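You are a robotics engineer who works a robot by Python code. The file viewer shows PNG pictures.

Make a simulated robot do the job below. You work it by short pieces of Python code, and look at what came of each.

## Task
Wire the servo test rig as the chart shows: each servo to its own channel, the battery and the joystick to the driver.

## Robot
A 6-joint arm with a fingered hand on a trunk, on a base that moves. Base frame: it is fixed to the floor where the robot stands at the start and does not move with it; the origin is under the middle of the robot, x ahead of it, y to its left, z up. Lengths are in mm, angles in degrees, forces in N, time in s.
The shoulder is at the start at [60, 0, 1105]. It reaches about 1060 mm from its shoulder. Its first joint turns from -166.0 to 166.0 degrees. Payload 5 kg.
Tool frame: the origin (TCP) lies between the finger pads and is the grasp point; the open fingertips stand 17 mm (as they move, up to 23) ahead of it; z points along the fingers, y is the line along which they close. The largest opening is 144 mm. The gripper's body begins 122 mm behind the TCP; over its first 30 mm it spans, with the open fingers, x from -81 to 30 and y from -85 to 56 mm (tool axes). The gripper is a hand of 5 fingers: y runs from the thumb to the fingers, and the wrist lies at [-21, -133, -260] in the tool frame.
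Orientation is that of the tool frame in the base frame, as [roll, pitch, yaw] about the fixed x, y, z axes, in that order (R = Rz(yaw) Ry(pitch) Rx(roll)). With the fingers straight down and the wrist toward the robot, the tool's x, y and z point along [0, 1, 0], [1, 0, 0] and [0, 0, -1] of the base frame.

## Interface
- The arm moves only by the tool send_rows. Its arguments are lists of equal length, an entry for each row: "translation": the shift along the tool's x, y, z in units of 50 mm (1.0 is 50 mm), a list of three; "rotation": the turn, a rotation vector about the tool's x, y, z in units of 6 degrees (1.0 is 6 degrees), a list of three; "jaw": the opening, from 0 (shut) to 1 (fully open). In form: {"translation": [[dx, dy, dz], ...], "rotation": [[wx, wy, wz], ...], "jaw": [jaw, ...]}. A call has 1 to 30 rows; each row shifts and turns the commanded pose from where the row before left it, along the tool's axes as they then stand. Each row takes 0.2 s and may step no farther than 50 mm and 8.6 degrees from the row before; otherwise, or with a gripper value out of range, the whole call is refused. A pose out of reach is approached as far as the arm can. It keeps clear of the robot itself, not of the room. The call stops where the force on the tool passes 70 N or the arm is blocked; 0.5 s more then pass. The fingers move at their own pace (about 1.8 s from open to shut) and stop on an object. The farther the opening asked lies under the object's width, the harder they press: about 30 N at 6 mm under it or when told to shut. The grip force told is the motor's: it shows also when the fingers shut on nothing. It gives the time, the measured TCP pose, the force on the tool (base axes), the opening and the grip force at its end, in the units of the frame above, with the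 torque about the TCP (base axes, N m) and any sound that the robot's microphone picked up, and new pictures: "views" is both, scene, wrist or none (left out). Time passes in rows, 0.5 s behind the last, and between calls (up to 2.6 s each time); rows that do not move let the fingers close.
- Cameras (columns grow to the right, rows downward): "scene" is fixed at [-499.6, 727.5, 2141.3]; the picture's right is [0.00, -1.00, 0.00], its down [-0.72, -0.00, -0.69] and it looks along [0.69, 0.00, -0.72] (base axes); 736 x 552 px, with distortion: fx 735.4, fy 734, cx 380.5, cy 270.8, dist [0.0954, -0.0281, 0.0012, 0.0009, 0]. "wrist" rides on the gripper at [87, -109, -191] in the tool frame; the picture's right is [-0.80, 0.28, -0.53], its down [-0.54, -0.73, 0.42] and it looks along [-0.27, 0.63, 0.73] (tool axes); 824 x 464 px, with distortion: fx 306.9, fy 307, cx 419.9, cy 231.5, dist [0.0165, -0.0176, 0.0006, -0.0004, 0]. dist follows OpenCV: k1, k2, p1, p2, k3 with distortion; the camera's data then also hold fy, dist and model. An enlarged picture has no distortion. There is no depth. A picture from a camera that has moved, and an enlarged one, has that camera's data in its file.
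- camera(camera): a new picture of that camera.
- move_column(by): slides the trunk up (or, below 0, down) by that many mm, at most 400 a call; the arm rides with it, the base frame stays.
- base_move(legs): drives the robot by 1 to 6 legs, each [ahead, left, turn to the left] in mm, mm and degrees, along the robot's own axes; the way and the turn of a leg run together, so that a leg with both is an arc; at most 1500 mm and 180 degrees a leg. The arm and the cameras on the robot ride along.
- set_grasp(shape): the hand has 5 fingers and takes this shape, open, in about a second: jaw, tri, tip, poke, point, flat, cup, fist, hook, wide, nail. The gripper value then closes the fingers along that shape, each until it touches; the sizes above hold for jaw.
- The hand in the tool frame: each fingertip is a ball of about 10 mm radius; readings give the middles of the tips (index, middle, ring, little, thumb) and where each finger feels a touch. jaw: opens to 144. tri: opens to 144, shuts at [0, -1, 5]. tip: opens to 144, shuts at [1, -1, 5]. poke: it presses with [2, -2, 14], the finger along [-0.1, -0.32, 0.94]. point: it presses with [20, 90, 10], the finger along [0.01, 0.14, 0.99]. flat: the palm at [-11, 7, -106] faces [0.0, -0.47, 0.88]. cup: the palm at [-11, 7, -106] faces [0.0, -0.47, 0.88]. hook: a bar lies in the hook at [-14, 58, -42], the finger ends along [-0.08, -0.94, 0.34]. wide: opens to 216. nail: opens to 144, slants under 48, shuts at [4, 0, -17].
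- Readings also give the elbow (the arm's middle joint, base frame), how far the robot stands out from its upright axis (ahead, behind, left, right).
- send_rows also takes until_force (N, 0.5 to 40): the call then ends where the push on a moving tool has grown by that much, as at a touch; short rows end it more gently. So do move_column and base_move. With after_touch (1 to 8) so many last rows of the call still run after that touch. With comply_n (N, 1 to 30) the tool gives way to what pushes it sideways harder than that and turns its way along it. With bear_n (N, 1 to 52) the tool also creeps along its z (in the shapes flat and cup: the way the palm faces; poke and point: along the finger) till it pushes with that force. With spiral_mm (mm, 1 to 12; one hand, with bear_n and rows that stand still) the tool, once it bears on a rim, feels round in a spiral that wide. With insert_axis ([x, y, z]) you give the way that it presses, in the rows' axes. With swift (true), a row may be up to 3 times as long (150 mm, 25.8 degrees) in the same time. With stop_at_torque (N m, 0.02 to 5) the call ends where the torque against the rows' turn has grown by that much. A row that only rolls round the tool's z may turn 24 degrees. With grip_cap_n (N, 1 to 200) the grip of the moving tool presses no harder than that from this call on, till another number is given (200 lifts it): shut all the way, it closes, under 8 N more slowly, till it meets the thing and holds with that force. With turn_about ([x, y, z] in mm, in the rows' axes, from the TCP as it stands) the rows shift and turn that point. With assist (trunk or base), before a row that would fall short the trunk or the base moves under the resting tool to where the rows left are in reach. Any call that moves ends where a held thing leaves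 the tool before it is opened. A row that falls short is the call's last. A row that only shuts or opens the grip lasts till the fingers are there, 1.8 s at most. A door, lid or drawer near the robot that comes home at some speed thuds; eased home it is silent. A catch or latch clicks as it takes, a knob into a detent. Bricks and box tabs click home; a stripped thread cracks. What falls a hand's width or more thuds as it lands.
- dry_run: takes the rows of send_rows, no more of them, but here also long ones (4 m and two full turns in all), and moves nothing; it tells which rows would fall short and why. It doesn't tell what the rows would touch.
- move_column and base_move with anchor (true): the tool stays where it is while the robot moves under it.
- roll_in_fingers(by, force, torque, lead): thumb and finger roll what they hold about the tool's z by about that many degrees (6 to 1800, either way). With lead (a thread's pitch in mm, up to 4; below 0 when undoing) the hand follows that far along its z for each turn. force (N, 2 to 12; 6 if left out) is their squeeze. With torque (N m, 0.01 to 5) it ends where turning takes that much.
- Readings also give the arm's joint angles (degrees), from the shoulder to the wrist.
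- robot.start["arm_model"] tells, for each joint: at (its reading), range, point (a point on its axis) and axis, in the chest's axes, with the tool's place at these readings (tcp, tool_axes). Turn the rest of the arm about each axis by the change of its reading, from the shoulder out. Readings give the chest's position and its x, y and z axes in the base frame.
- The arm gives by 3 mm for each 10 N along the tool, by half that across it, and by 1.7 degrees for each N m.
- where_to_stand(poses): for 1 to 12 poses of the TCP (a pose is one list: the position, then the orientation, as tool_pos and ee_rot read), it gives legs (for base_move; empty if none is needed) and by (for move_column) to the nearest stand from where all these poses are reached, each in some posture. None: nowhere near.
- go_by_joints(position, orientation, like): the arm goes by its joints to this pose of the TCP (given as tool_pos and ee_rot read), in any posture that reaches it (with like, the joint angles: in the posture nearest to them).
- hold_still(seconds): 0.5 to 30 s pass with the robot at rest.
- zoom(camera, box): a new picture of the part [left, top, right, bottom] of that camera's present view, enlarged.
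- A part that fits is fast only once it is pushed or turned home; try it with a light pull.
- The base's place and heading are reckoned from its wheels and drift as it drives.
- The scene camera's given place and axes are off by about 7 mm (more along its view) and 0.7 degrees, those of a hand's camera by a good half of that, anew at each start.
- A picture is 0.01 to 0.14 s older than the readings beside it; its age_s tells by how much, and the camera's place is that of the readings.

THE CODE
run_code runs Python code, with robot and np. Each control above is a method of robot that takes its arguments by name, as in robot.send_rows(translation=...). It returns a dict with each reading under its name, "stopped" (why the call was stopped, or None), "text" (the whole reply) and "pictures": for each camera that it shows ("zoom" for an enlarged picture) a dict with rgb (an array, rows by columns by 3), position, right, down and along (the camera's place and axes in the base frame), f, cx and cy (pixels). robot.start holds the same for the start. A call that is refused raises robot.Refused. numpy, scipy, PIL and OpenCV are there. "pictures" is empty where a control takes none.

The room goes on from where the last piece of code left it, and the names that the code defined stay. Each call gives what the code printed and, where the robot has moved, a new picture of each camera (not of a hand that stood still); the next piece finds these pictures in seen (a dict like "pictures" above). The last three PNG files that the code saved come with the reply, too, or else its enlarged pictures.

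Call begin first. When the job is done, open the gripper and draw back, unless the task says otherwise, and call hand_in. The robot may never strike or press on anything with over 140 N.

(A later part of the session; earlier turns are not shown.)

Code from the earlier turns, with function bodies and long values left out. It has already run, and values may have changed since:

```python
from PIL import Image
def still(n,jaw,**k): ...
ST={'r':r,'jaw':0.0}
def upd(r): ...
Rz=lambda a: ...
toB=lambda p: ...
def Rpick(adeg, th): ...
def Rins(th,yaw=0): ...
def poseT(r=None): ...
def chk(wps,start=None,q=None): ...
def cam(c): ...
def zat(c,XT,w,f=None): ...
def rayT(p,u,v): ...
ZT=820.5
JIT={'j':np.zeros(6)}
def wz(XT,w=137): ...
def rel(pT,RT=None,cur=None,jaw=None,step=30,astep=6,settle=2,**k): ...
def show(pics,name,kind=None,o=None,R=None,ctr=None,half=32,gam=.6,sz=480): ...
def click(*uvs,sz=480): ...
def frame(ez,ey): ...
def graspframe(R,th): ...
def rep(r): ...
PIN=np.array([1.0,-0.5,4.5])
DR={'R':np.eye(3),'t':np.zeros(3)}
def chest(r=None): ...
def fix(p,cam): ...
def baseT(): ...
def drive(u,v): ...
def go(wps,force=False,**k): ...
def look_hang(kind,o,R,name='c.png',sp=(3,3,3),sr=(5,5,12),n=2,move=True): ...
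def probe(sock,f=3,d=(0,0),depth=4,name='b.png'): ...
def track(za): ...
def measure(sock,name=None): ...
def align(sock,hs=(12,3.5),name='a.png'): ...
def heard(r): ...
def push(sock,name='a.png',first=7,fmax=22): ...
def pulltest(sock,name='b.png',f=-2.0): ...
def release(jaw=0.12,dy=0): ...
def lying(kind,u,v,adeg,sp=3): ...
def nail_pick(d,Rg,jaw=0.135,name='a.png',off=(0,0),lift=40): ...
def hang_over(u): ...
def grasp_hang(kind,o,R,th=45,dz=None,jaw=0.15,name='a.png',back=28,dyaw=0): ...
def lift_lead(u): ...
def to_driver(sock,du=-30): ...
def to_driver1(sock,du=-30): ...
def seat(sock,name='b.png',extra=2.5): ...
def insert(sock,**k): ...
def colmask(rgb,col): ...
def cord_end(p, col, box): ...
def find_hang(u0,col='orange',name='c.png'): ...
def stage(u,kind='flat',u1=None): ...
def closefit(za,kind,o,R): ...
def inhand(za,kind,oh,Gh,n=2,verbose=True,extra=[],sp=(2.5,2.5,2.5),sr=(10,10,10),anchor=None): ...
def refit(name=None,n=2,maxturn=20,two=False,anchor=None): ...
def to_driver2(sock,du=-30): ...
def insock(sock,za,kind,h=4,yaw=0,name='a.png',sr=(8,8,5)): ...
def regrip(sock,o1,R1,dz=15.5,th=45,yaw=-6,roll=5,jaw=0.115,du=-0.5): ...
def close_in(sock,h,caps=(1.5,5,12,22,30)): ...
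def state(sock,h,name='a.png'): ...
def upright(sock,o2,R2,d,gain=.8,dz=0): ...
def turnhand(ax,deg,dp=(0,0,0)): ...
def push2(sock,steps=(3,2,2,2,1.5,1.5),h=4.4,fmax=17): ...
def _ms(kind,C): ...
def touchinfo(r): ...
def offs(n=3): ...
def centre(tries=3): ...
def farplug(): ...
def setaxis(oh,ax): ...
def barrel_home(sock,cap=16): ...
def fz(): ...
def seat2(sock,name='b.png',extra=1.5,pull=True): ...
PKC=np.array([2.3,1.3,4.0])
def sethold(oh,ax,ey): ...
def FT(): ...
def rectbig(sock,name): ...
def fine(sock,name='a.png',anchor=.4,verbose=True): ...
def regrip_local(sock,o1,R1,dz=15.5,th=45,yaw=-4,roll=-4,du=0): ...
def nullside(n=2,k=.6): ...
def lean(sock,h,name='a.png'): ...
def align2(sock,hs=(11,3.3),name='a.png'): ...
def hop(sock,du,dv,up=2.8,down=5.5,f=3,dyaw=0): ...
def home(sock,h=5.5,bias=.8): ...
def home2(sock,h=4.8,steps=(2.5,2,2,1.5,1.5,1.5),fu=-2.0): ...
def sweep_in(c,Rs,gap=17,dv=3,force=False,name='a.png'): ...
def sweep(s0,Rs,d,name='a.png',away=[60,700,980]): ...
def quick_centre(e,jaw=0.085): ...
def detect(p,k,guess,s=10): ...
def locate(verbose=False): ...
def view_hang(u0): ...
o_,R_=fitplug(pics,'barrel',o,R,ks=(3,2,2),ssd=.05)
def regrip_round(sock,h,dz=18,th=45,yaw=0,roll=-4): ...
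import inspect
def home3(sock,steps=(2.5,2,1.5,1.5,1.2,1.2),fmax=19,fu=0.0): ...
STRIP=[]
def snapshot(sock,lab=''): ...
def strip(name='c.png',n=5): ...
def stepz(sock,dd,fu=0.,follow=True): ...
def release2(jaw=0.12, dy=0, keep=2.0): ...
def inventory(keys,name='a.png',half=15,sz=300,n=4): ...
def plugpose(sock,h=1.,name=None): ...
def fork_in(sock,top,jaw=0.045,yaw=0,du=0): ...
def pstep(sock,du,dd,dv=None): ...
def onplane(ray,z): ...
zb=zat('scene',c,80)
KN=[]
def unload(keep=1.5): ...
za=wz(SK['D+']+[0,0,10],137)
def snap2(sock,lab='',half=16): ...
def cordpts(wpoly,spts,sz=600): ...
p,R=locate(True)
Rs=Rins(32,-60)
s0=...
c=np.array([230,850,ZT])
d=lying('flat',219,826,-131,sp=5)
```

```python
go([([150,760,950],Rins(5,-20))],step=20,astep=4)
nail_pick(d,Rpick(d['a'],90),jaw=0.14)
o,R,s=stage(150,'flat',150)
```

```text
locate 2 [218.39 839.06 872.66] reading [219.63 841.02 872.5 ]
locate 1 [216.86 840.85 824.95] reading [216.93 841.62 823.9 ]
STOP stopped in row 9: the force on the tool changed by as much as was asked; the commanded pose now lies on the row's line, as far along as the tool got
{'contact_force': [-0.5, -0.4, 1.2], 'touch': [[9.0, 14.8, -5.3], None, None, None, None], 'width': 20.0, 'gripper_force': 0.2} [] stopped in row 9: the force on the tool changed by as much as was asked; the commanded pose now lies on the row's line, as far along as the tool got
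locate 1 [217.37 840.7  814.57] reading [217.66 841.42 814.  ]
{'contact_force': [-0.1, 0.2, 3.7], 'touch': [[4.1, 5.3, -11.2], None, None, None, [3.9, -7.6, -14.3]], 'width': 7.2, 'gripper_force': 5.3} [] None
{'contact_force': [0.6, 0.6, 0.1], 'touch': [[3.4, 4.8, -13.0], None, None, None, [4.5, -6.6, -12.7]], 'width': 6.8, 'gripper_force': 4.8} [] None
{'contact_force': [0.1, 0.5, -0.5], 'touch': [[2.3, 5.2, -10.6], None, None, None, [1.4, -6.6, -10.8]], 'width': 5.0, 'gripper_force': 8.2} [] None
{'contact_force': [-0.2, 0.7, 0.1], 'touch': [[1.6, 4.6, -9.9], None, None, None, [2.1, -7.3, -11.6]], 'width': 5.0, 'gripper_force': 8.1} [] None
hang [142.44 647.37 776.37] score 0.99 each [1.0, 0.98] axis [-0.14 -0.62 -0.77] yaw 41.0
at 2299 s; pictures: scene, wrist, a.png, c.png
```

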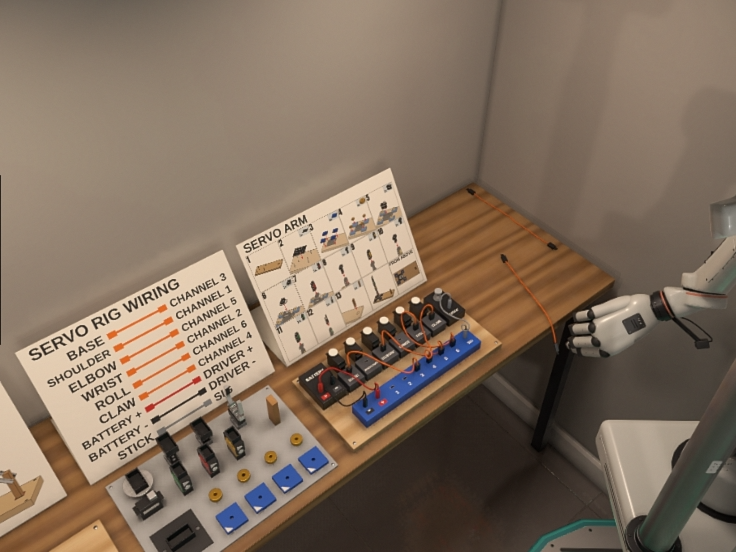

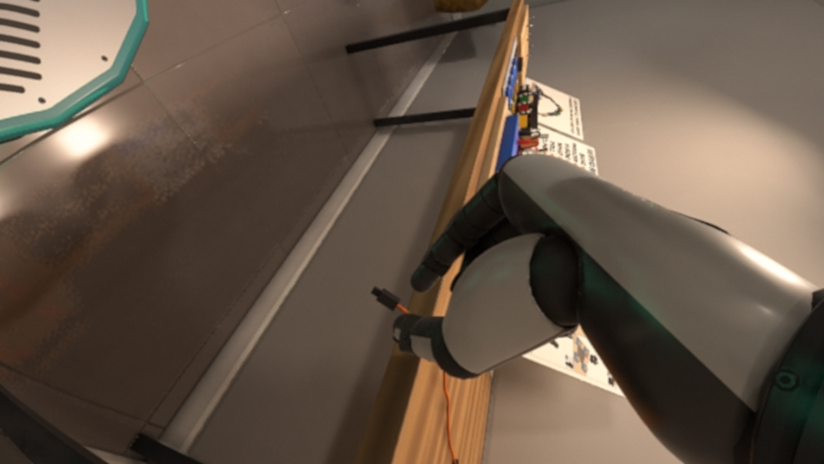

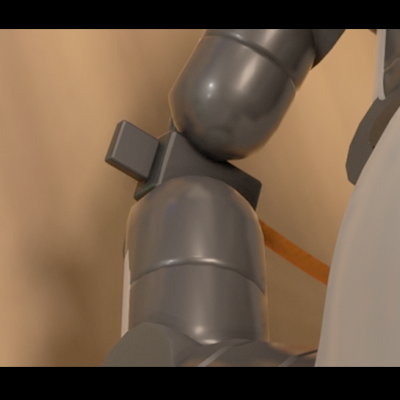

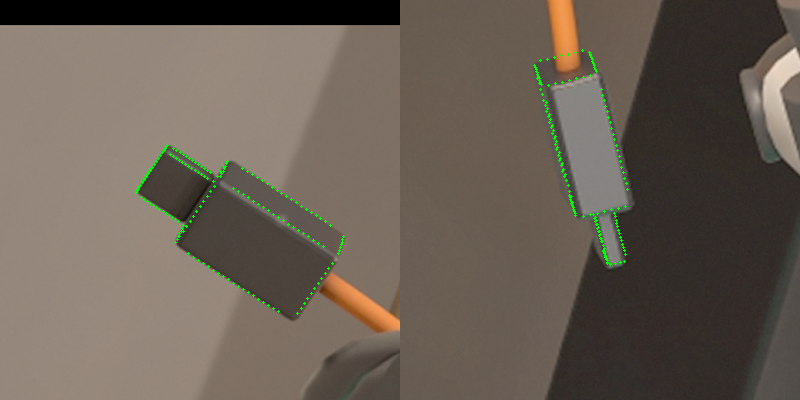

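```python
print(R)
for th in (45,50,55):
    Rg,G=graspframe(Rz(-4)@R,th);pg=o-15*R[:,2]-Rg@PIN
    print(th,'z',Rg[:,2],'y',Rg[:,1],[np.round((pg+Rg@(q+[0,0,4]))).tolist() for q in KN],chk([(pg+28*R[:,0],Rg),(pg,Rg)]))
```

```text
[[ 0.77 -0.63 -0.14]
 [-0.56 -0.55 -0.62]
 [ 0.32  0.55 -0.77]]
45 z [-0.64  0.   -0.77] y [-0.67 -0.5   0.55] [[122.0, 657.0, 839.0], [125.0, 687.0, 838.0], [136.0, 714.0, 845.0]] {'ok': False, 'margin': 15, 'jump': 8, 'err': np.float64(0.0001), 'umax': 415, 'q6min': 71, 'q': array([  -5.,   67.,    0.,   72.,  -91., -136.,   56.])}
50 z [-0.67  0.08 -0.74] y [-0.67 -0.5   0.55] [[124.0, 655.0, 840.0], [128.0, 685.0, 841.0], [141.0, 711.0, 849.0]] {'ok': False, 'margin': 16, 'jump': 8, 'err': np.float64(0.0001), 'umax': 424, 'q6min': 71, 'q': array([  -3.,   66.,    0.,   74.,  -90., -134.,   51.])}
55 z [-0.7   0.15 -0.7 ] y [-0.67 -0.5   0.55] [[127.0, 653.0, 840.0], [132.0, 682.0, 843.0], [146.0, 707.0, 852.0]] {'ok': False, 'margin': 15, 'jump': 8, 'err': np.float64(0.0), 'umax': 433, 'q6min': 71, 'q': array([  -2.,   66.,    0.,   76.,  -89., -133.,   46.])}
at 2299 s; pictures: none, as the robot has not moved
```

```python
from scipy.spatial.transform import Rotation as Rot
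best=[]
for th in (0,10,20,30,45):
  for tw in (0,6,12):
    Rg,G=graspframe(R@Rz(tw),th);pg=o-12*R[:,2]-Rg@PIN
    ck=chk([(pg-25*Rg[:,2],Rg),(pg,Rg)]);kn=np.array([pg+Rg@(q+[0,0,4]) for q in KN])
    print(th,tw,'z',Rg[:,2],'umax',ck['umax'],ck['margin'],np.round(kn[:,1:]).tolist())
```

```text
0 0 z [-0.14 -0.62 -0.77] umax 328 3 [[661.0, 820.0], [685.0, 804.0], [714.0, 798.0]]
0 6 z [-0.14 -0.62 -0.77] umax 326 -5 [[665.0, 818.0], [689.0, 800.0], [718.0, 793.0]]
0 12 z [-0.14 -0.62 -0.77] umax 324 3 [[669.0, 814.0], [693.0, 797.0], [722.0, 789.0]]
10 0 z [-0.27 -0.51 -0.82] umax 340 -1 [[661.0, 825.0], [687.0, 812.0], [717.0, 809.0]]
10 6 z [-0.25 -0.51 -0.82] umax 337 -9 [[664.0, 822.0], [691.0, 809.0], [721.0, 805.0]]
10 12 z [-0.24 -0.5  -0.83] umax 334 -6 [[668.0, 819.0], [695.0, 805.0], [724.0, 802.0]]
20 0 z [-0.39 -0.39 -0.83] umax 354 -13 [[660.0, 829.0], [688.0, 820.0], [718.0, 820.0]]
20 6 z [-0.37 -0.37 -0.85] umax 351 6 [[663.0, 827.0], [692.0, 817.0], [721.0, 817.0]]
20 12 z [-0.34 -0.36 -0.87] umax 347 15 [[667.0, 824.0], [695.0, 814.0], [724.0, 814.0]]
30 0 z [-0.5  -0.26 -0.83] umax 372 6 [[658.0, 833.0], [687.0, 827.0], [717.0, 830.0]]
30 6 z [-0.47 -0.23 -0.85] umax 368 15 [[661.0, 830.0], [691.0, 824.0], [719.0, 828.0]]
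30 12 z [-0.43 -0.21 -0.88] umax 364 15 [[664.0, 828.0], [694.0, 822.0], [722.0, 825.0]]
45 0 z [-0.64 -0.04 -0.77] umax 403 16 [[653.0, 836.0], [684.0, 836.0], [711.0, 843.0]]
45 6 z [-0.59 -0.   -0.81] umax 399 16 [[656.0, 835.0], [686.0, 834.0], [713.0, 841.0]]
45 12 z [-0.53  0.03 -0.85] umax 394 16 [[659.0, 833.0], [689.0, 832.0], [715.0, 840.0]]
at 2299 s; pictures: none, as the robot has not moved
```

```python
R1=Rins(27,20);pg=o-11*R[:,2]-R1@PIN
print([np.round(pg+R1@(q+[0,0,4])).tolist() for q in KN],chk([(pg-25*R1[:,2]+[0,-8,0],R1),(pg,R1)]))
go([(pg+[10,-30,25],R1)],jaw=0.16,step=12,astep=3)
go([(pg,R1)],step=4,settle=2,until_force=2.5)
show([wz(o,137)],'a.png',ctr=o-8*R[:,2],half=28,sz=400)
ST['jaw']=0;r=upd(still(3,0,grip_cap_n=1.5));r=upd(still(2,0,grip_cap_n=4));rep(r)
show([wz(o,137)],'b.png',ctr=o-8*R[:,2],half=28,sz=400)
```

```text
[[100.0, 650.0, 818.0], [109.0, 676.0, 831.0], [120.0, 694.0, 851.0]] {'ok': True, 'margin': 14, 'jump': 4, 'err': np.float64(0.0), 'umax': 308, 'q6min': 68, 'q': array([  -5.,   36.,    0.,  114., -113.,  -72.,   11.])}
{'contact_force': [-0.3, -0.1, 0.1], 'touch': [[0.3, -0.6, 8.1], None, None, None, [-1.4, -9.3, 7.3]], 'width': 0.1, 'gripper_force': 3.5} [] None
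at 2306 s; pictures: scene, wrist, a.png, b.png
```

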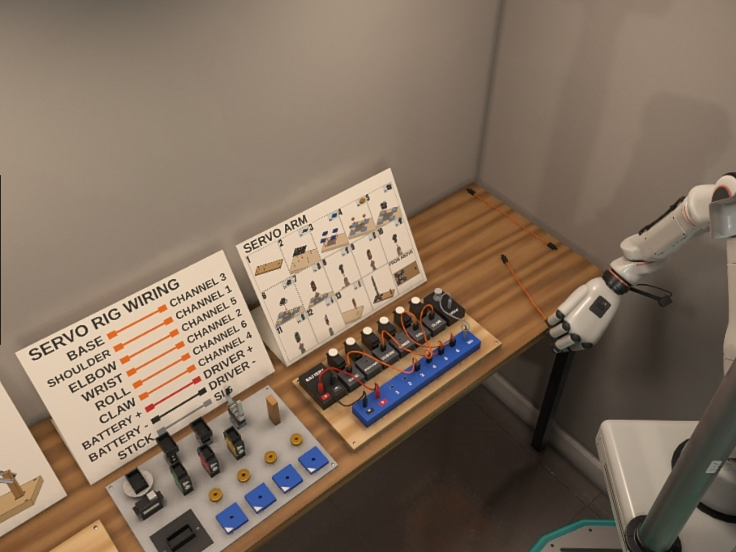

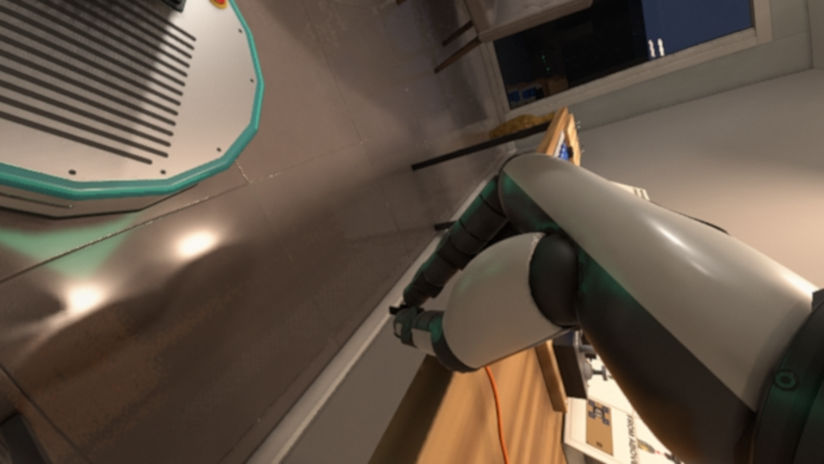

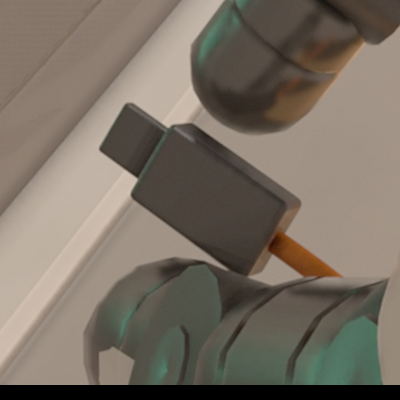

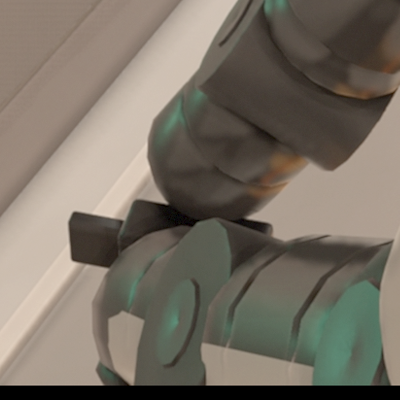

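```python
R2=Rins(52,-35);p2=np.array([85,652,772.])-R2@PIN
print([np.round(p2+R2@(q+[0,0,4])).tolist() for q in KN])
go([((ST['cur'][0]+p2)/2+[0,-4,4],Rins(42,-5)),(p2,R2)],step=6,astep=3,settle=2,until_force=4);rep(ST['r'])
p,R_=ST['cur'];r=rel(p,R_,jaw=0.17,settle=5)
go([(p+[-14,-26,12],R_)],step=5,settle=0,until_force=3)
go([([100,605,822],Rins(42))],step=12,astep=4,jaw=0.15);upd(robot.hold_still(seconds=1));JIT['j']=np.zeros(6)
c=np.array([90,660,770.]);za=wz(c,220);zb=zat('scene',c,90);show([za,zb],'a.png',ctr=c,half=45,sz=500)
```

```text
[[48.0, 673.0, 807.0], [70.0, 675.0, 828.0], [86.0, 668.0, 852.0]]
NOT MOVED {'ok': False, 'margin': -6, 'jump': 12, 'err': np.float64(0.0001), 'umax': 296, 'q6min': 61, 'q': array([-26.,  38.,   0., 153.,   4., -83., -45.])} would fall short: row 4 (row 4: joint 3 at its end (1 is at the shoulder); short by 18.0 mm and 18.0 degrees; no clear posture reaches the last pose from here; it does with the base -71.0 mm ahead and 71.0 to the left; it does with the tool turned by [-18.0, -1.0, -24.0] degrees about the base axes;
Traceback (most recent call last):
  File "code301", line 3, in <module>
    go([((ST['cur'][0]+p2)/2+[0,-4,4],Rins(42,-5)),(p2,R2)],step=6,astep=3,settle=2,until_force=4);rep(ST['r'])
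    ~~^^^^^^^^^^^^^^^^^^^^^^^^^^^^^^^^^^^^^^^^^^^^^^^^^^^^^^^^^^^^^^^^^^^^^^^^^^^^^^^^^^^^^^^^^^^^
  File "code61", line 5, in go
    if not((c['ok'] and 'every row' in t) or force): print('NOT MOVED',c,t[:300]);raise RuntimeError('path check')
                                                                                  ^^^^^^^^^^^^^^^^^^^^^^^^^^^^^^^^
RuntimeError: path check
at 2306 s; pictures: scene, wrist
```

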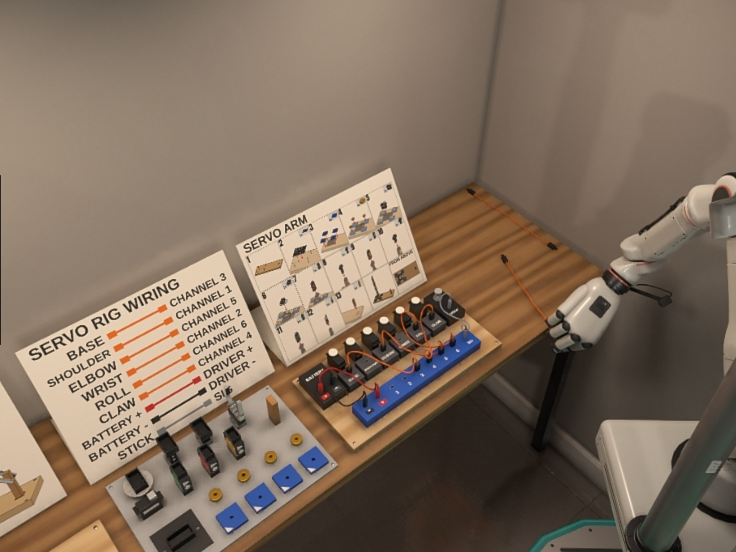

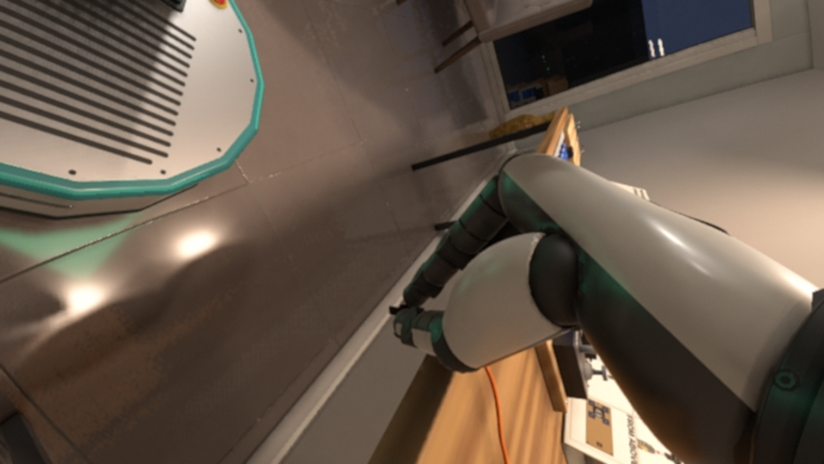

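```python
okl=[]
for th,yw in ((48,-25),(45,-25),(42,-25),(42,-15),(38,-25),(40,-10),(38,0)):
    R2=Rins(th,yw);p2=np.array([88,652,772.])-R2@PIN;ck=chk([(p2,R2),(p2+[-6,-24,14],R2)]);kn=[np.round(p2+R2@(q+[0,0,4]))[1:].tolist() for q in KN];print(th,yw,ck['margin'],ck['ok'],kn)
print(chk([([100,605,822],Rins(42))]))
```

```text
48 -25 -8 False [[669.0, 807.0], [676.0, 827.0], [673.0, 851.0]]
45 -25 -7 False [[670.0, 807.0], [678.0, 826.0], [676.0, 849.0]]
42 -25 -6 False [[672.0, 807.0], [681.0, 825.0], [680.0, 848.0]]
42 -15 -2 False [[665.0, 807.0], [678.0, 825.0], [680.0, 848.0]]
38 -25 -4 False [[674.0, 807.0], [684.0, 823.0], [685.0, 846.0]]
40 -10 1 True [[663.0, 807.0], [678.0, 824.0], [683.0, 847.0]]
38 0 7 True [[656.0, 807.0], [675.0, 823.0], [684.0, 846.0]]
{'ok': True, 'margin': 3, 'jump': 6, 'err': np.float64(0.0), 'umax': 294, 'q6min': 63, 'q': array([  1.,  22.,   0., 144., -82., -64., -22.])}
at 2306 s; pictures: none, as the robot has not moved
```

```python
h=ST['r']['robot x, y, heading'][2];dd=Rz(-h)@DR['R'].T@toB([*(np.array([-30,75])-baseT()),0])
r=upd(robot.base_move(legs=[[float(dd[0]),float(dd[1]),0]],anchor=True));ST['cur']=None;rep(r);print(baseT(),poseT()[0])
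ST['cur']=poseT()
R2=Rins(52,-35);p2=np.array([85,652,772.])-R2@PIN
go([((ST['cur'][0]+p2)/2+[0,-4,4],Rins(42,-5)),(p2,R2)],step=6,astep=3,settle=2,until_force=4);rep(ST['r'])
p,R_=ST['cur'];r=rel(p,R_,jaw=0.17,settle=5)
go([(p+[-14,-26,12],R_)],step=5,settle=0,until_force=3)
go([([100,605,822],Rins(42))],step=12,astep=4,jaw=0.15);upd(robot.hold_still(seconds=1));JIT['j']=np.zeros(6)
c=np.array([90,660,770.]);za=wz(c,220);zb=zat('scene',c,90);show([za,zb],'a.png',ctr=c,half=45,sz=500)
```

```text
{'contact_force': [-1.3, -0.5, 0.5], 'touch': [[-0.2, -0.6, 8.2], None, None, None, [-1.5, -9.5, 7.3]], 'width': 0.1, 'gripper_force': 3.8} [] None
[-36.28  70.41] [143.95 649.67 789.3 ]
{'contact_force': [0.7, 0.2, -0.3], 'touch': [[0.6, 2.8, 7.8], None, None, None, [-1.0, -5.7, 6.3]], 'width': 2.5, 'gripper_force': 4.4} [] None
at 2322 s; pictures: scene, wrist, a.png
```

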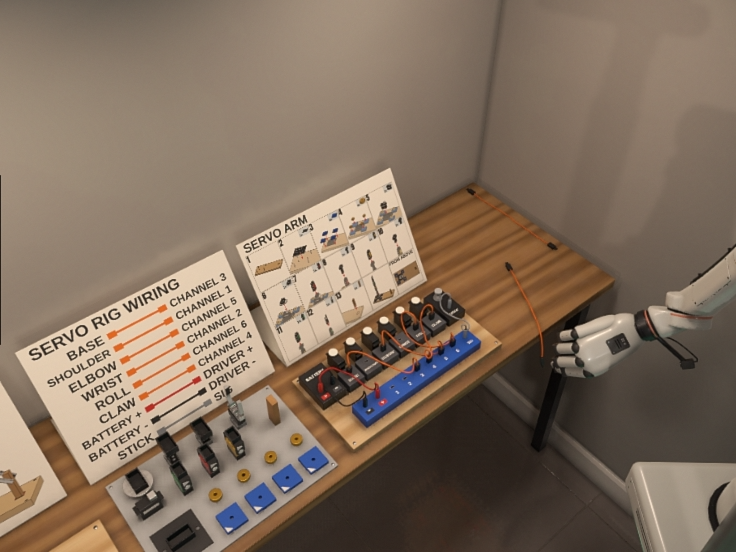

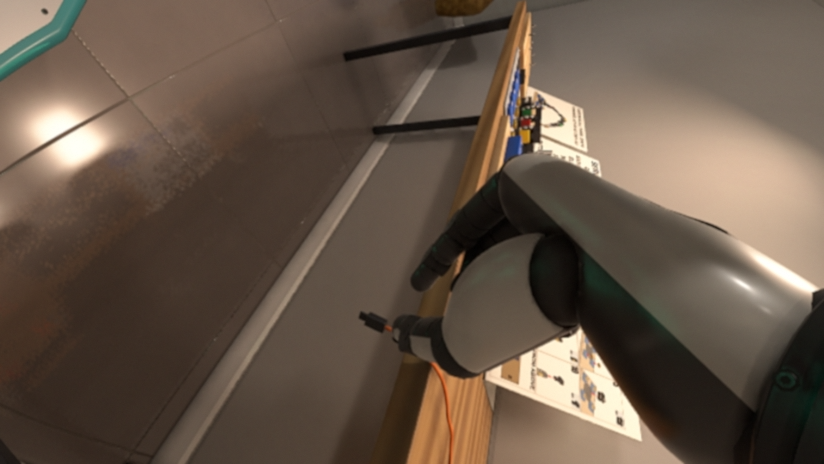

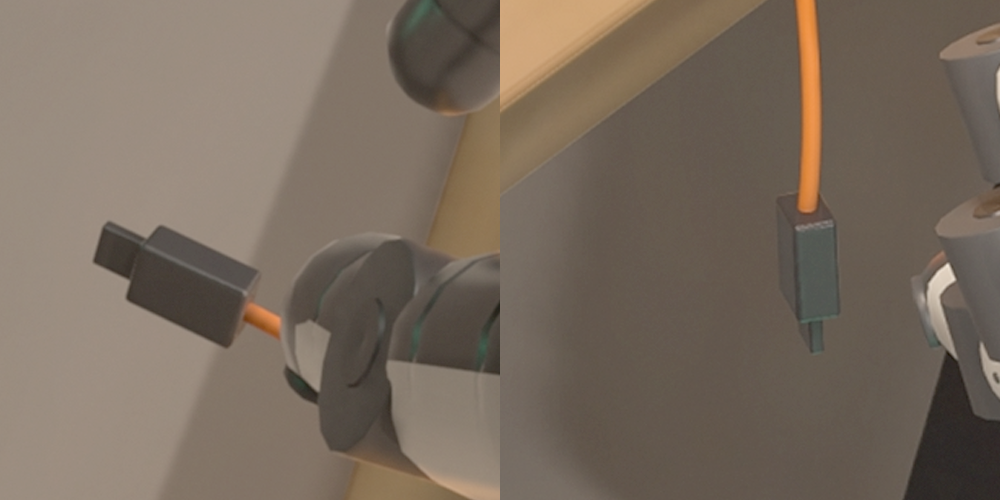

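```python
a,e=click((247,309),(807,209),sz=500);b,e2=click((100,243),(816,349),sz=500);ax=(b-a)/np.linalg.norm(b-a);print(a,e,ax,e2)
R0=frame(ax,Rz(50)@[-1,0,0])
o,R,s=look_hang('flat',a+19.5*ax,R0,sp=(2,2,2),sr=(5,5,14),n=2)
print(R)
for th in (45,):
  for tw in (0,4,8):
    Rg,G=graspframe(R@Rz(tw),th);pg=o-15*R[:,2]-Rg@PIN
    print(th,tw,'z',Rg[:,2],[np.round((pg+Rg@(q+[0,0,4]))).tolist() for q in KN],chk([(pg+28*R[:,0],Rg),(pg,Rg)]))
```

```text
[101.36 657.91 774.63] [0.1, 0.1] [-0.11 -0.37 -0.92] [0.78, 0.78]
hang [ 98.63 650.59 756.23] score 0.96 each [0.97, 0.95] axis [-0.12 -0.37 -0.92] yaw 54.6
[[ 0.83 -0.54 -0.12]
 [-0.54 -0.76 -0.37]
 [ 0.11  0.37 -0.92]]
45 0 z [-0.68  0.12 -0.73] [[82.0, 637.0, 819.0], [79.0, 666.0, 827.0], [86.0, 691.0, 842.0]] {'ok': False, 'margin': 18, 'jump': 11, 'err': np.float64(0.0), 'umax': 363, 'q6min': 67, 'q': array([ -11.,   78.,    0.,   50.,  -83., -145.,   52.])}
45 4 z [-0.65  0.16 -0.74] [[79.0, 639.0, 818.0], [78.0, 668.0, 827.0], [87.0, 692.0, 842.0]] {'ok': False, 'margin': 24, 'jump': 10, 'err': np.float64(0.0001), 'umax': 364, 'q6min': 67, 'q': array([ -10.,   75.,    0.,   55.,  -88., -136.,   47.])}
45 8 z [-0.62  0.19 -0.76] [[77.0, 640.0, 818.0], [78.0, 670.0, 826.0], [87.0, 694.0, 841.0]] {'ok': False, 'margin': 24, 'jump': 9, 'err': np.float64(0.0001), 'umax': 364, 'q6min': 67, 'q': array([ -10.,   72.,    0.,   60.,  -92., -129.,   43.])}
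at 2323 s; pictures: scene, wrist, c.png
```

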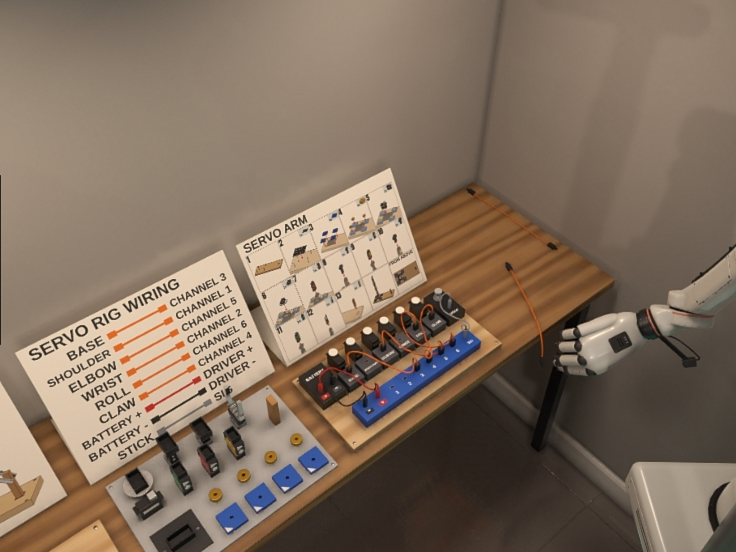

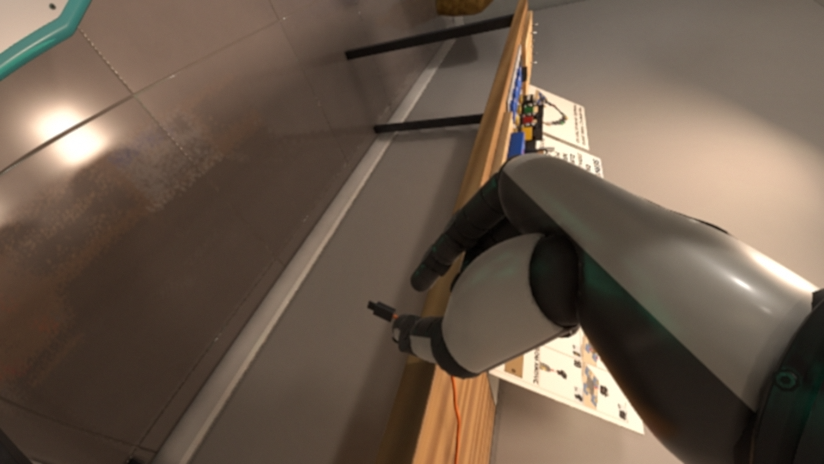

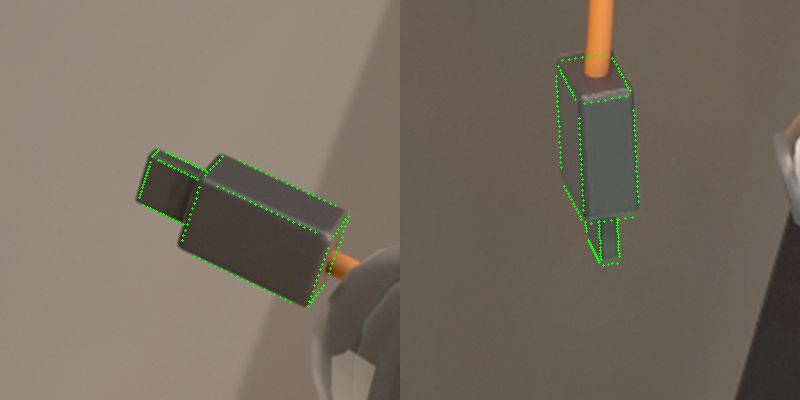

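```python
Rt_=R@Rz(90);Rg,G=graspframe(Rt_,80);pg=o-11*R[:,2]-Rg@PIN
KN2=KN+[np.array([0,72,-49.]),np.array([-11,66,-49.]),np.array([0,75,-90.])]
print('z',Rg[:,2],[np.round((pg+Rg@(q+[0,0,4]))[1:]).tolist() for q in KN2])
for th,yw in ((50,-80),(45,-90),(40,-90),(40,-100)):
    R2=Rins(th,yw);p2=np.array([70,605,768.])
    print(th,yw,chk([(pg+28*Rt_[:,0],Rg),(pg,Rg),(np.array([85,625,765.]),Rins(55,-50)),(p2,R2)]),[np.round((p2+R2@(q+[0,0,4]))[1:]).tolist() for q in KN2])
```

```text
z [ 0.51  0.68 -0.53] [[673.0, 796.0], [676.0, 820.0], [668.0, 846.0], [661.0, 786.0], [663.0, 796.0], [635.0, 807.0]]
50 -80 {'ok': True, 'margin': 4, 'jump': 11, 'err': np.float64(0.0001), 'umax': 226, 'q6min': 58, 'q': array([-56.,  39.,   0., 135.,  73., -65., -51.])} [[647.0, 799.0], [632.0, 819.0], [616.0, 843.0], [670.0, 797.0], [665.0, 805.0], [667.0, 823.0]]
45 -90 {'ok': True, 'margin': 4, 'jump': 11, 'err': np.float64(0.0001), 'umax': 226, 'q6min': 58, 'q': array([-56.,  38.,   0., 131.,  83., -59., -56.])} [[647.0, 799.0], [630.0, 818.0], [613.0, 842.0], [677.0, 800.0], [671.0, 808.0], [680.0, 829.0]]
40 -90 {'ok': True, 'margin': 4, 'jump': 11, 'err': np.float64(0.0001), 'umax': 226, 'q6min': 53, 'q': array([-53.,  35.,   0., 132.,  78., -53., -55.])} [[647.0, 799.0], [630.0, 816.0], [613.0, 839.0], [677.0, 802.0], [671.0, 810.0], [680.0, 834.0]]
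40 -100 {'ok': True, 'margin': 4, 'jump': 11, 'err': np.float64(0.0001), 'umax': 226, 'q6min': 55, 'q': array([-55.,  37.,   0., 127.,  94., -55., -60.])} [[646.0, 799.0], [626.0, 816.0], [607.0, 839.0], [681.0, 802.0], [674.0, 810.0], [688.0, 834.0]]
at 2323 s; pictures: none, as the robot has not moved
```

```python
go([(pg+28*Rt_[:,0],Rg)],jaw=0.14,step=12,astep=4)
go([(pg,Rg)],step=4,settle=2,until_force=2.5)
ST['jaw']=0;r=upd(still(3,0,grip_cap_n=1.5));r=upd(still(2,0,grip_cap_n=5));rep(r)
if not(r['touch'] and r['touch'][0] and r['touch'][4]): raise RuntimeError('not held')
R2=Rins(48,-90);p2=np.array([70,600,768.])
go([(np.array([85,622,765.]),Rins(55,-50)),(p2,R2)],step=6,astep=3,settle=2,until_force=4);rep(ST['r'])
p,R_=poseT();show([wz(p,137),zat('scene',p,90)],'b.png',ctr=p,half=40,sz=400)
```

```text
{'contact_force': [0.2, -0.1, -0.3], 'touch': [[1.4, 2.0, 6.6], None, None, None, [1.7, -6.1, 4.3]], 'width': 2.0, 'gripper_force': 4.0} [] None
{'contact_force': [0.4, 0.1, 0.5], 'touch': [[1.1, 1.8, 6.0], None, None, None, [1.1, -5.8, 5.0]], 'width': 1.9, 'gripper_force': 4.6} [] None
at 2335 s; pictures: scene, wrist, b.png
```

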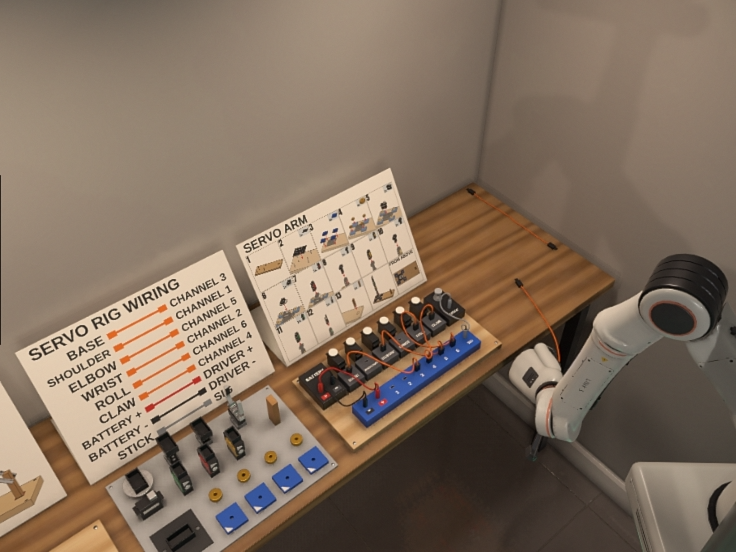

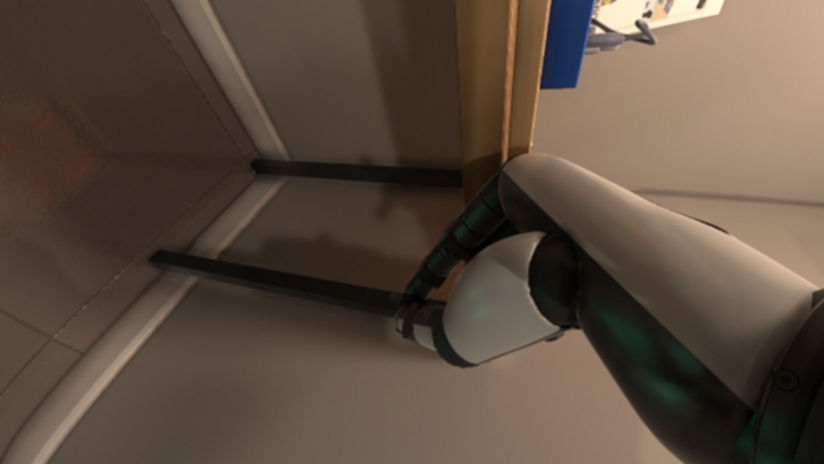

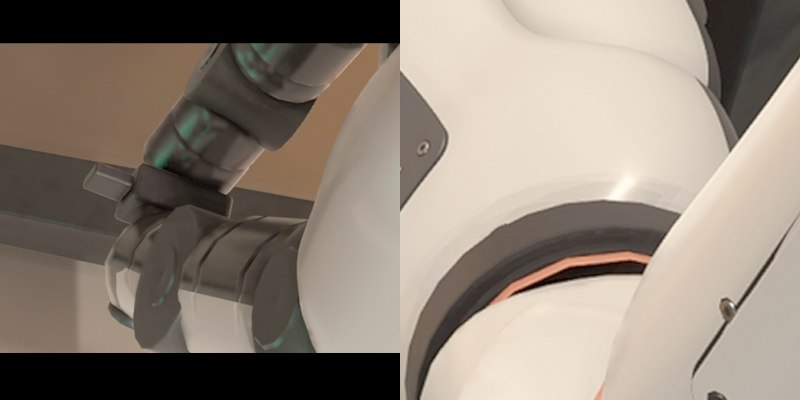

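```python
c=np.array([150,800,ZT]);show([zat('scene',c,140)],'b.png',ctr=c,half=110,sz=500)
R3=Rins(62,-58);p3=np.array([80,645,742.])
print([np.round((p3+R3@(q+[0,0,4]))[1:]).tolist() for q in KN2],chk([(p3,R3),(p3-30*R3[:,2]+[0,-12,6],R3)]))
```

```text
[[677.0, 773.0], [668.0, 795.0], [653.0, 820.0], [685.0, 763.0], [683.0, 773.0], [668.0, 782.0]] {'ok': True, 'margin': 8, 'jump': 5, 'err': np.float64(0.0), 'umax': -16, 'q6min': 65, 'q': array([-53.,  48.,   0., 139.,  55., -88., -43.])}
at 2335 s; pictures: b.png
```

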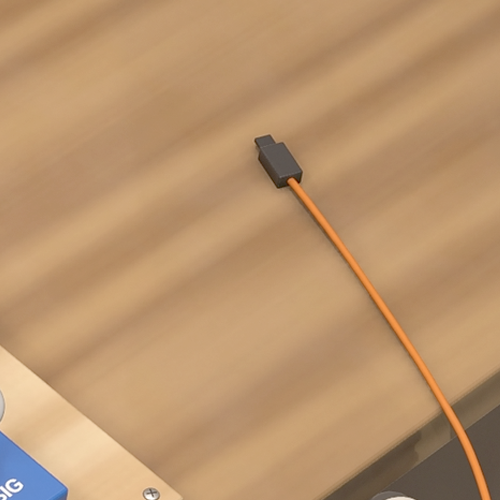

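```python
p3=np.array([88,642,744.])
go([(p3,R3)],step=5,astep=3,settle=2,until_force=3);rep(ST['r'])
r=rel(p3,R3,jaw=0.12,settle=6)
go([(p3-30*R3[:,2]+[0,-12,6],R3)],step=5,settle=0,until_force=3)
go([([75,600,785],Rins(45,-20)),([105,605,795],Rins(42))],step=12,astep=4,jaw=0.15);upd(robot.hold_still(seconds=1));JIT['j']=np.zeros(6)
c=np.array([105,660,735.]);za=wz(c,240);zb=zat('scene',c,100);show([za,zb],'a.png',ctr=c,half=55,sz=500)
```

```text
{'contact_force': [0.1, 0.9, -0.6], 'touch': [[1.9, 2.6, 5.3], None, None, None, [1.0, -4.4, 5.7]], 'width': 2.5, 'gripper_force': 5.1} [] None
NOT MOVED {'ok': False, 'margin': 1, 'jump': 10, 'err': np.float64(0.0001), 'umax': 238, 'q6min': 59, 'q': array([ -4.,  34.,   0., 127., -81., -63., -15.])} every row is in reach
fingertips at the last pose, as now bent (base frame): [[529.0, 306.0, 790.0], [514.0, 263.0, 852.0], [524.0, 265.0, 877.0], [529.0, 268.0, 894.0], [553.0, 275.0, 791.0]]
Traceback (most recent call last):
  File "code308", line 5, in <module>
    go([([75,600,785],Rins(45,-20)),([105,605,795],Rins(42))],step=12,astep=4,jaw=0.15);upd(robot.hold_still(seconds=1));JIT['j']=np.zeros(6)
    ~~^^^^^^^^^^^^^^^^^^^^^^^^^^^^^^^^^^^^^^^^^^^^^^^^^^^^^^^^^^^^^^^^^^^^^^^^^^^^^^^^^
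  File "code61", line 5, in go
    if not((c['ok'] and 'every row' in t) or force): print('NOT MOVED',c,t[:300]);raise RuntimeError('path check')
                                                                                  ^^^^^^^^^^^^^^^^^^^^^^^^^^^^^^^^
RuntimeError: path check
at 2342 s; pictures: scene, wrist
```

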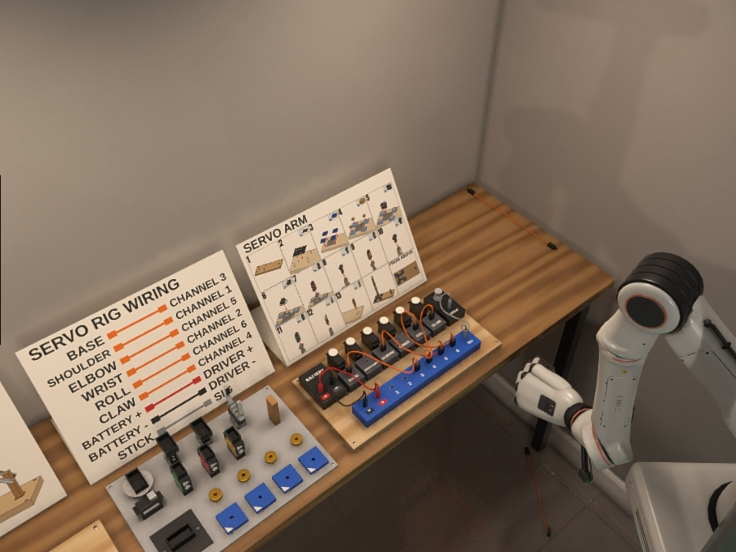

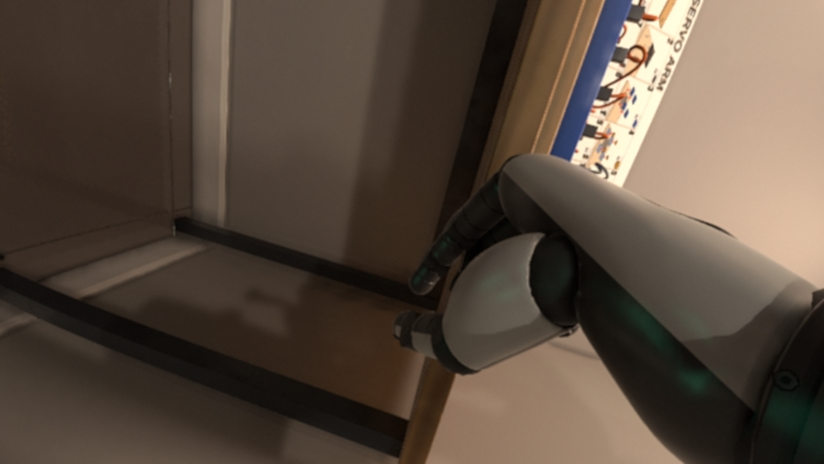

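```python
print(ST['r']['text'][:600])
f=fix(cam('scene'),'scene')
A=onplane(rayT(f,526,449),4);B=onplane(rayT(f,548,533),4);print(A,B,np.linalg.norm(A-B),baseT())
c=(A+B)/2;show([zat('scene',c,130)],'a.png',ctr=c,half=210,sz=780)
```

```text
time_s: 2342.4
tool_pos: [523.0, 327.6, 764.2]
ee_rot: [-179.9, 62.4, 159.8]
contact_force: [0.2, 0.2, -0.1]
moment: [0.01, -0.01, 0.0]
width: 18.2
gripper_force: 0.1
shape: tip
fingertips: [[0.7, 18.7, 5.1], [-12.0, -4.7, -67.3], [-35.7, -10.0, -78.9], [-51.7, -10.3, -88.1], [-0.4, -19.6, 4.2]]
joint angles: [-51.0, 47.7, 0.0, 139.6, 54.6, -89.0, -42.4]
elbow: [278.5, 285.3, 1317.6]
joints allow a turn about the tool's z of: [0.0, -50.0]
trunk travel left (down, up): [-516.0, 74.0]
robot x, y, heading: [30.2, 68.8, -1.0]
stands out: [511.0, 319.0, 361.0, 319.0]
chest position: [34.0, 69.4, 11
[375.44 774.58   4.  ] [210.74 541.37   4.  ] 285.4999171709958 [-36.24  70.63]
at 2342 s; pictures: a.png
```

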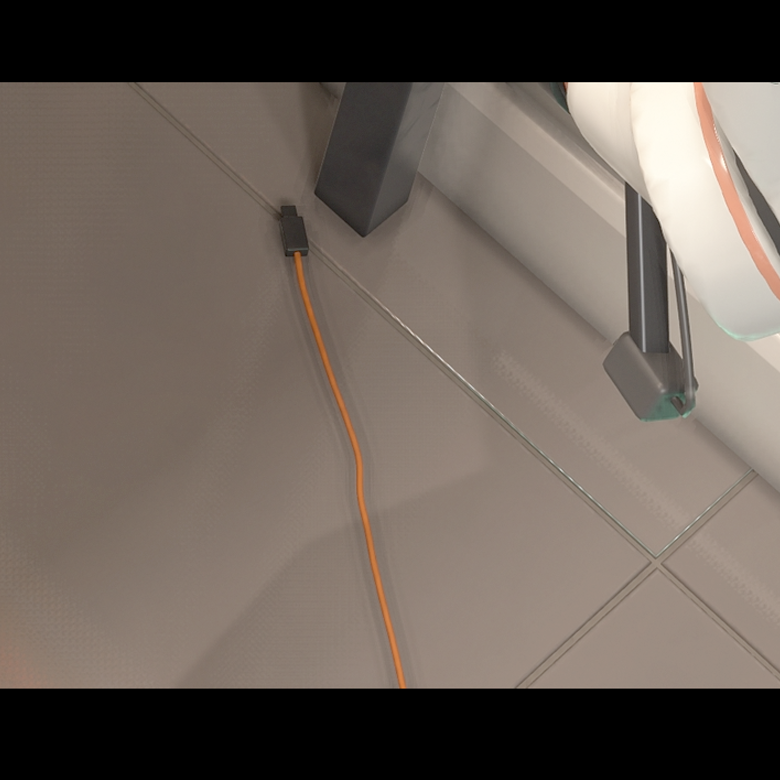

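```python
show([zat('scene',B,60)],'a.png',ctr=B,half=70,sz=500)
go([([75,600,800],Rins(45,-50)),([130,600,880],Rins(25,-35)),([230,620,930],Rins(5,-35))],step=14,astep=4,jaw=0.14,force=False)
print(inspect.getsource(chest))
Rg=Rpick(-125,90)
for bu,bv in ((-36,70),(-120,-20),(-200,0),(-100,-100)):
    dlt=np.r_[baseT()-[bu,bv],500]
    print((bu,bv),chk([(np.array([211,541,400])+dlt,Rg),(np.array([211,541,-5])+dlt,Rg)]))
```

```text
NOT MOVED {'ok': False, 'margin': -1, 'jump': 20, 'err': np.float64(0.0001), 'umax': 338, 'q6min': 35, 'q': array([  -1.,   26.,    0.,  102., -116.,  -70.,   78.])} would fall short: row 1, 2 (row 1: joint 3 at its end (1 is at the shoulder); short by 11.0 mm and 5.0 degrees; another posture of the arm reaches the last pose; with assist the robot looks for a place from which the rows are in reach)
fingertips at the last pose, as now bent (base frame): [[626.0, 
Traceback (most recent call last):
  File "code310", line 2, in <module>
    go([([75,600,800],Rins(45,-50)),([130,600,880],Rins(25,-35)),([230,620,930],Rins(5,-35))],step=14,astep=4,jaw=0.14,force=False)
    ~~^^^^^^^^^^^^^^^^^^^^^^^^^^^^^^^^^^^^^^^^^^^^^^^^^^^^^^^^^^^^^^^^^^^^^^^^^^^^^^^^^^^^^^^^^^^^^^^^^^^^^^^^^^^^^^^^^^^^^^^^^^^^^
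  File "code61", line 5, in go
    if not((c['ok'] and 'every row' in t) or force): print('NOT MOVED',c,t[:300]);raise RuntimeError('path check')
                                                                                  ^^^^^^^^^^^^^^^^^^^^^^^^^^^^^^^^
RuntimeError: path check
at 2342 s; pictures: scene, wrist, a.png
```

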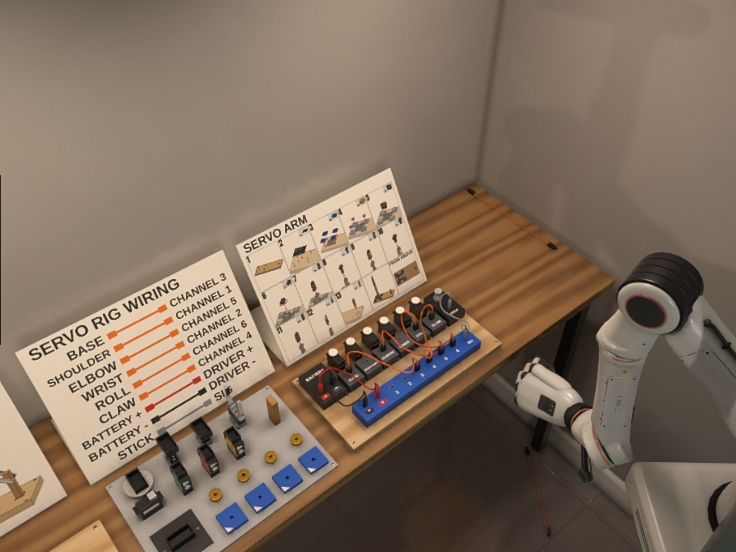

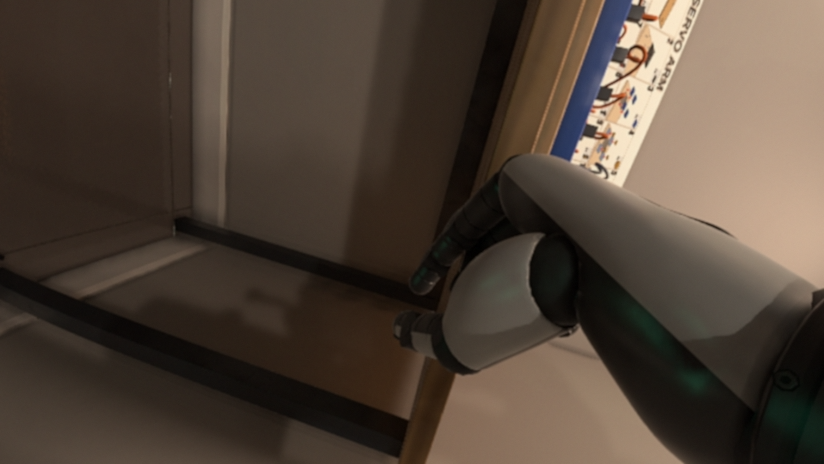

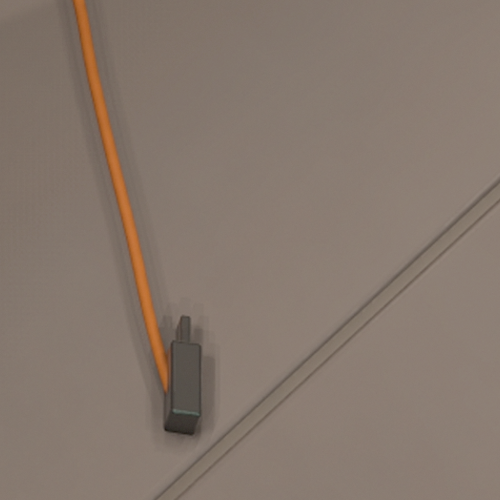

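```python
drive(-130,-30);print(poseT()[0])
ST['cur']=poseT()
go([([40,540,830],Rins(40,-50)),([120,540,880],Rins(22,-35)),([200,540,900],Rins(3,-35))],step=16,astep=4,jaw=0.14)
Rg=Rpick(-125,90)
for bu,bv in ((-130,-30),(-36,70),(-200,0),(-100,-100)):
    dlt=np.r_[baseT()-[bu,bv],500]
    print((bu,bv),chk([(np.array([205,520,400])+dlt,Rg),(np.array([205,520,-5])+dlt,Rg)]))
print(ST['r']['text'][-520:])
```

```text
base [-128.    -33.26] None
[-28.65 513.89 763.2 ]
(-130, -30) {'ok': True, 'margin': 30, 'jump': 4, 'err': np.float64(0.0), 'umax': 328, 'q6min': 60, 'q': array([   4.,   88.,    0.,   60., -114.,  -60.,   59.])}
(-36, 70) {'ok': True, 'margin': 30, 'jump': 5, 'err': np.float64(0.0), 'umax': 303, 'q6min': 46, 'q': array([   4.,   77.,    0.,   92., -100.,  -46.,   29.])}
(-200, 0) {'ok': False, 'margin': 25, 'jump': 4, 'err': np.float64(0.0), 'umax': 398, 'q6min': 68, 'q': array([  11.,   93.,    0.,   49., -118.,  -68.,   64.])}
(-100, -100) {'ok': True, 'margin': 25, 'jump': 5, 'err': np.float64(0.0), 'umax': 306, 'q6min': 61, 'q': array([  -2.,   93.,    0.,   47., -114.,  -62.,   69.])}
ingertips: [[1.5, 20.4, 5.6], [-12.0, -4.7, -67.3], [-35.7, -10.0, -78.9], [-51.7, -10.3, -88.1], [-0.5, -22.0, 4.3]]
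joint angles: [2.6, 37.8, 0.0, 86.7, -116.6, -76.7, 82.1]
elbow: [199.9, 60.4, 1364.1]
joints allow a turn about the tool's z of: [80.0, -140.0]
trunk travel left (down, up): [-516.0, 74.0]
robot x, y, heading: [-108.5, 76.5, -0.9]
stands out: [730.0, 319.0, 319.0, 319.0]
chest position: [-106.0, 80.1, 1106.7]
chest axes: [[0.9998, -0.0185, -0.0014], [0.0185, 0.9998, -0.0005], [0.0015, 0.0005, 1.0]]
at 2350 s; pictures: scene, wrist
```

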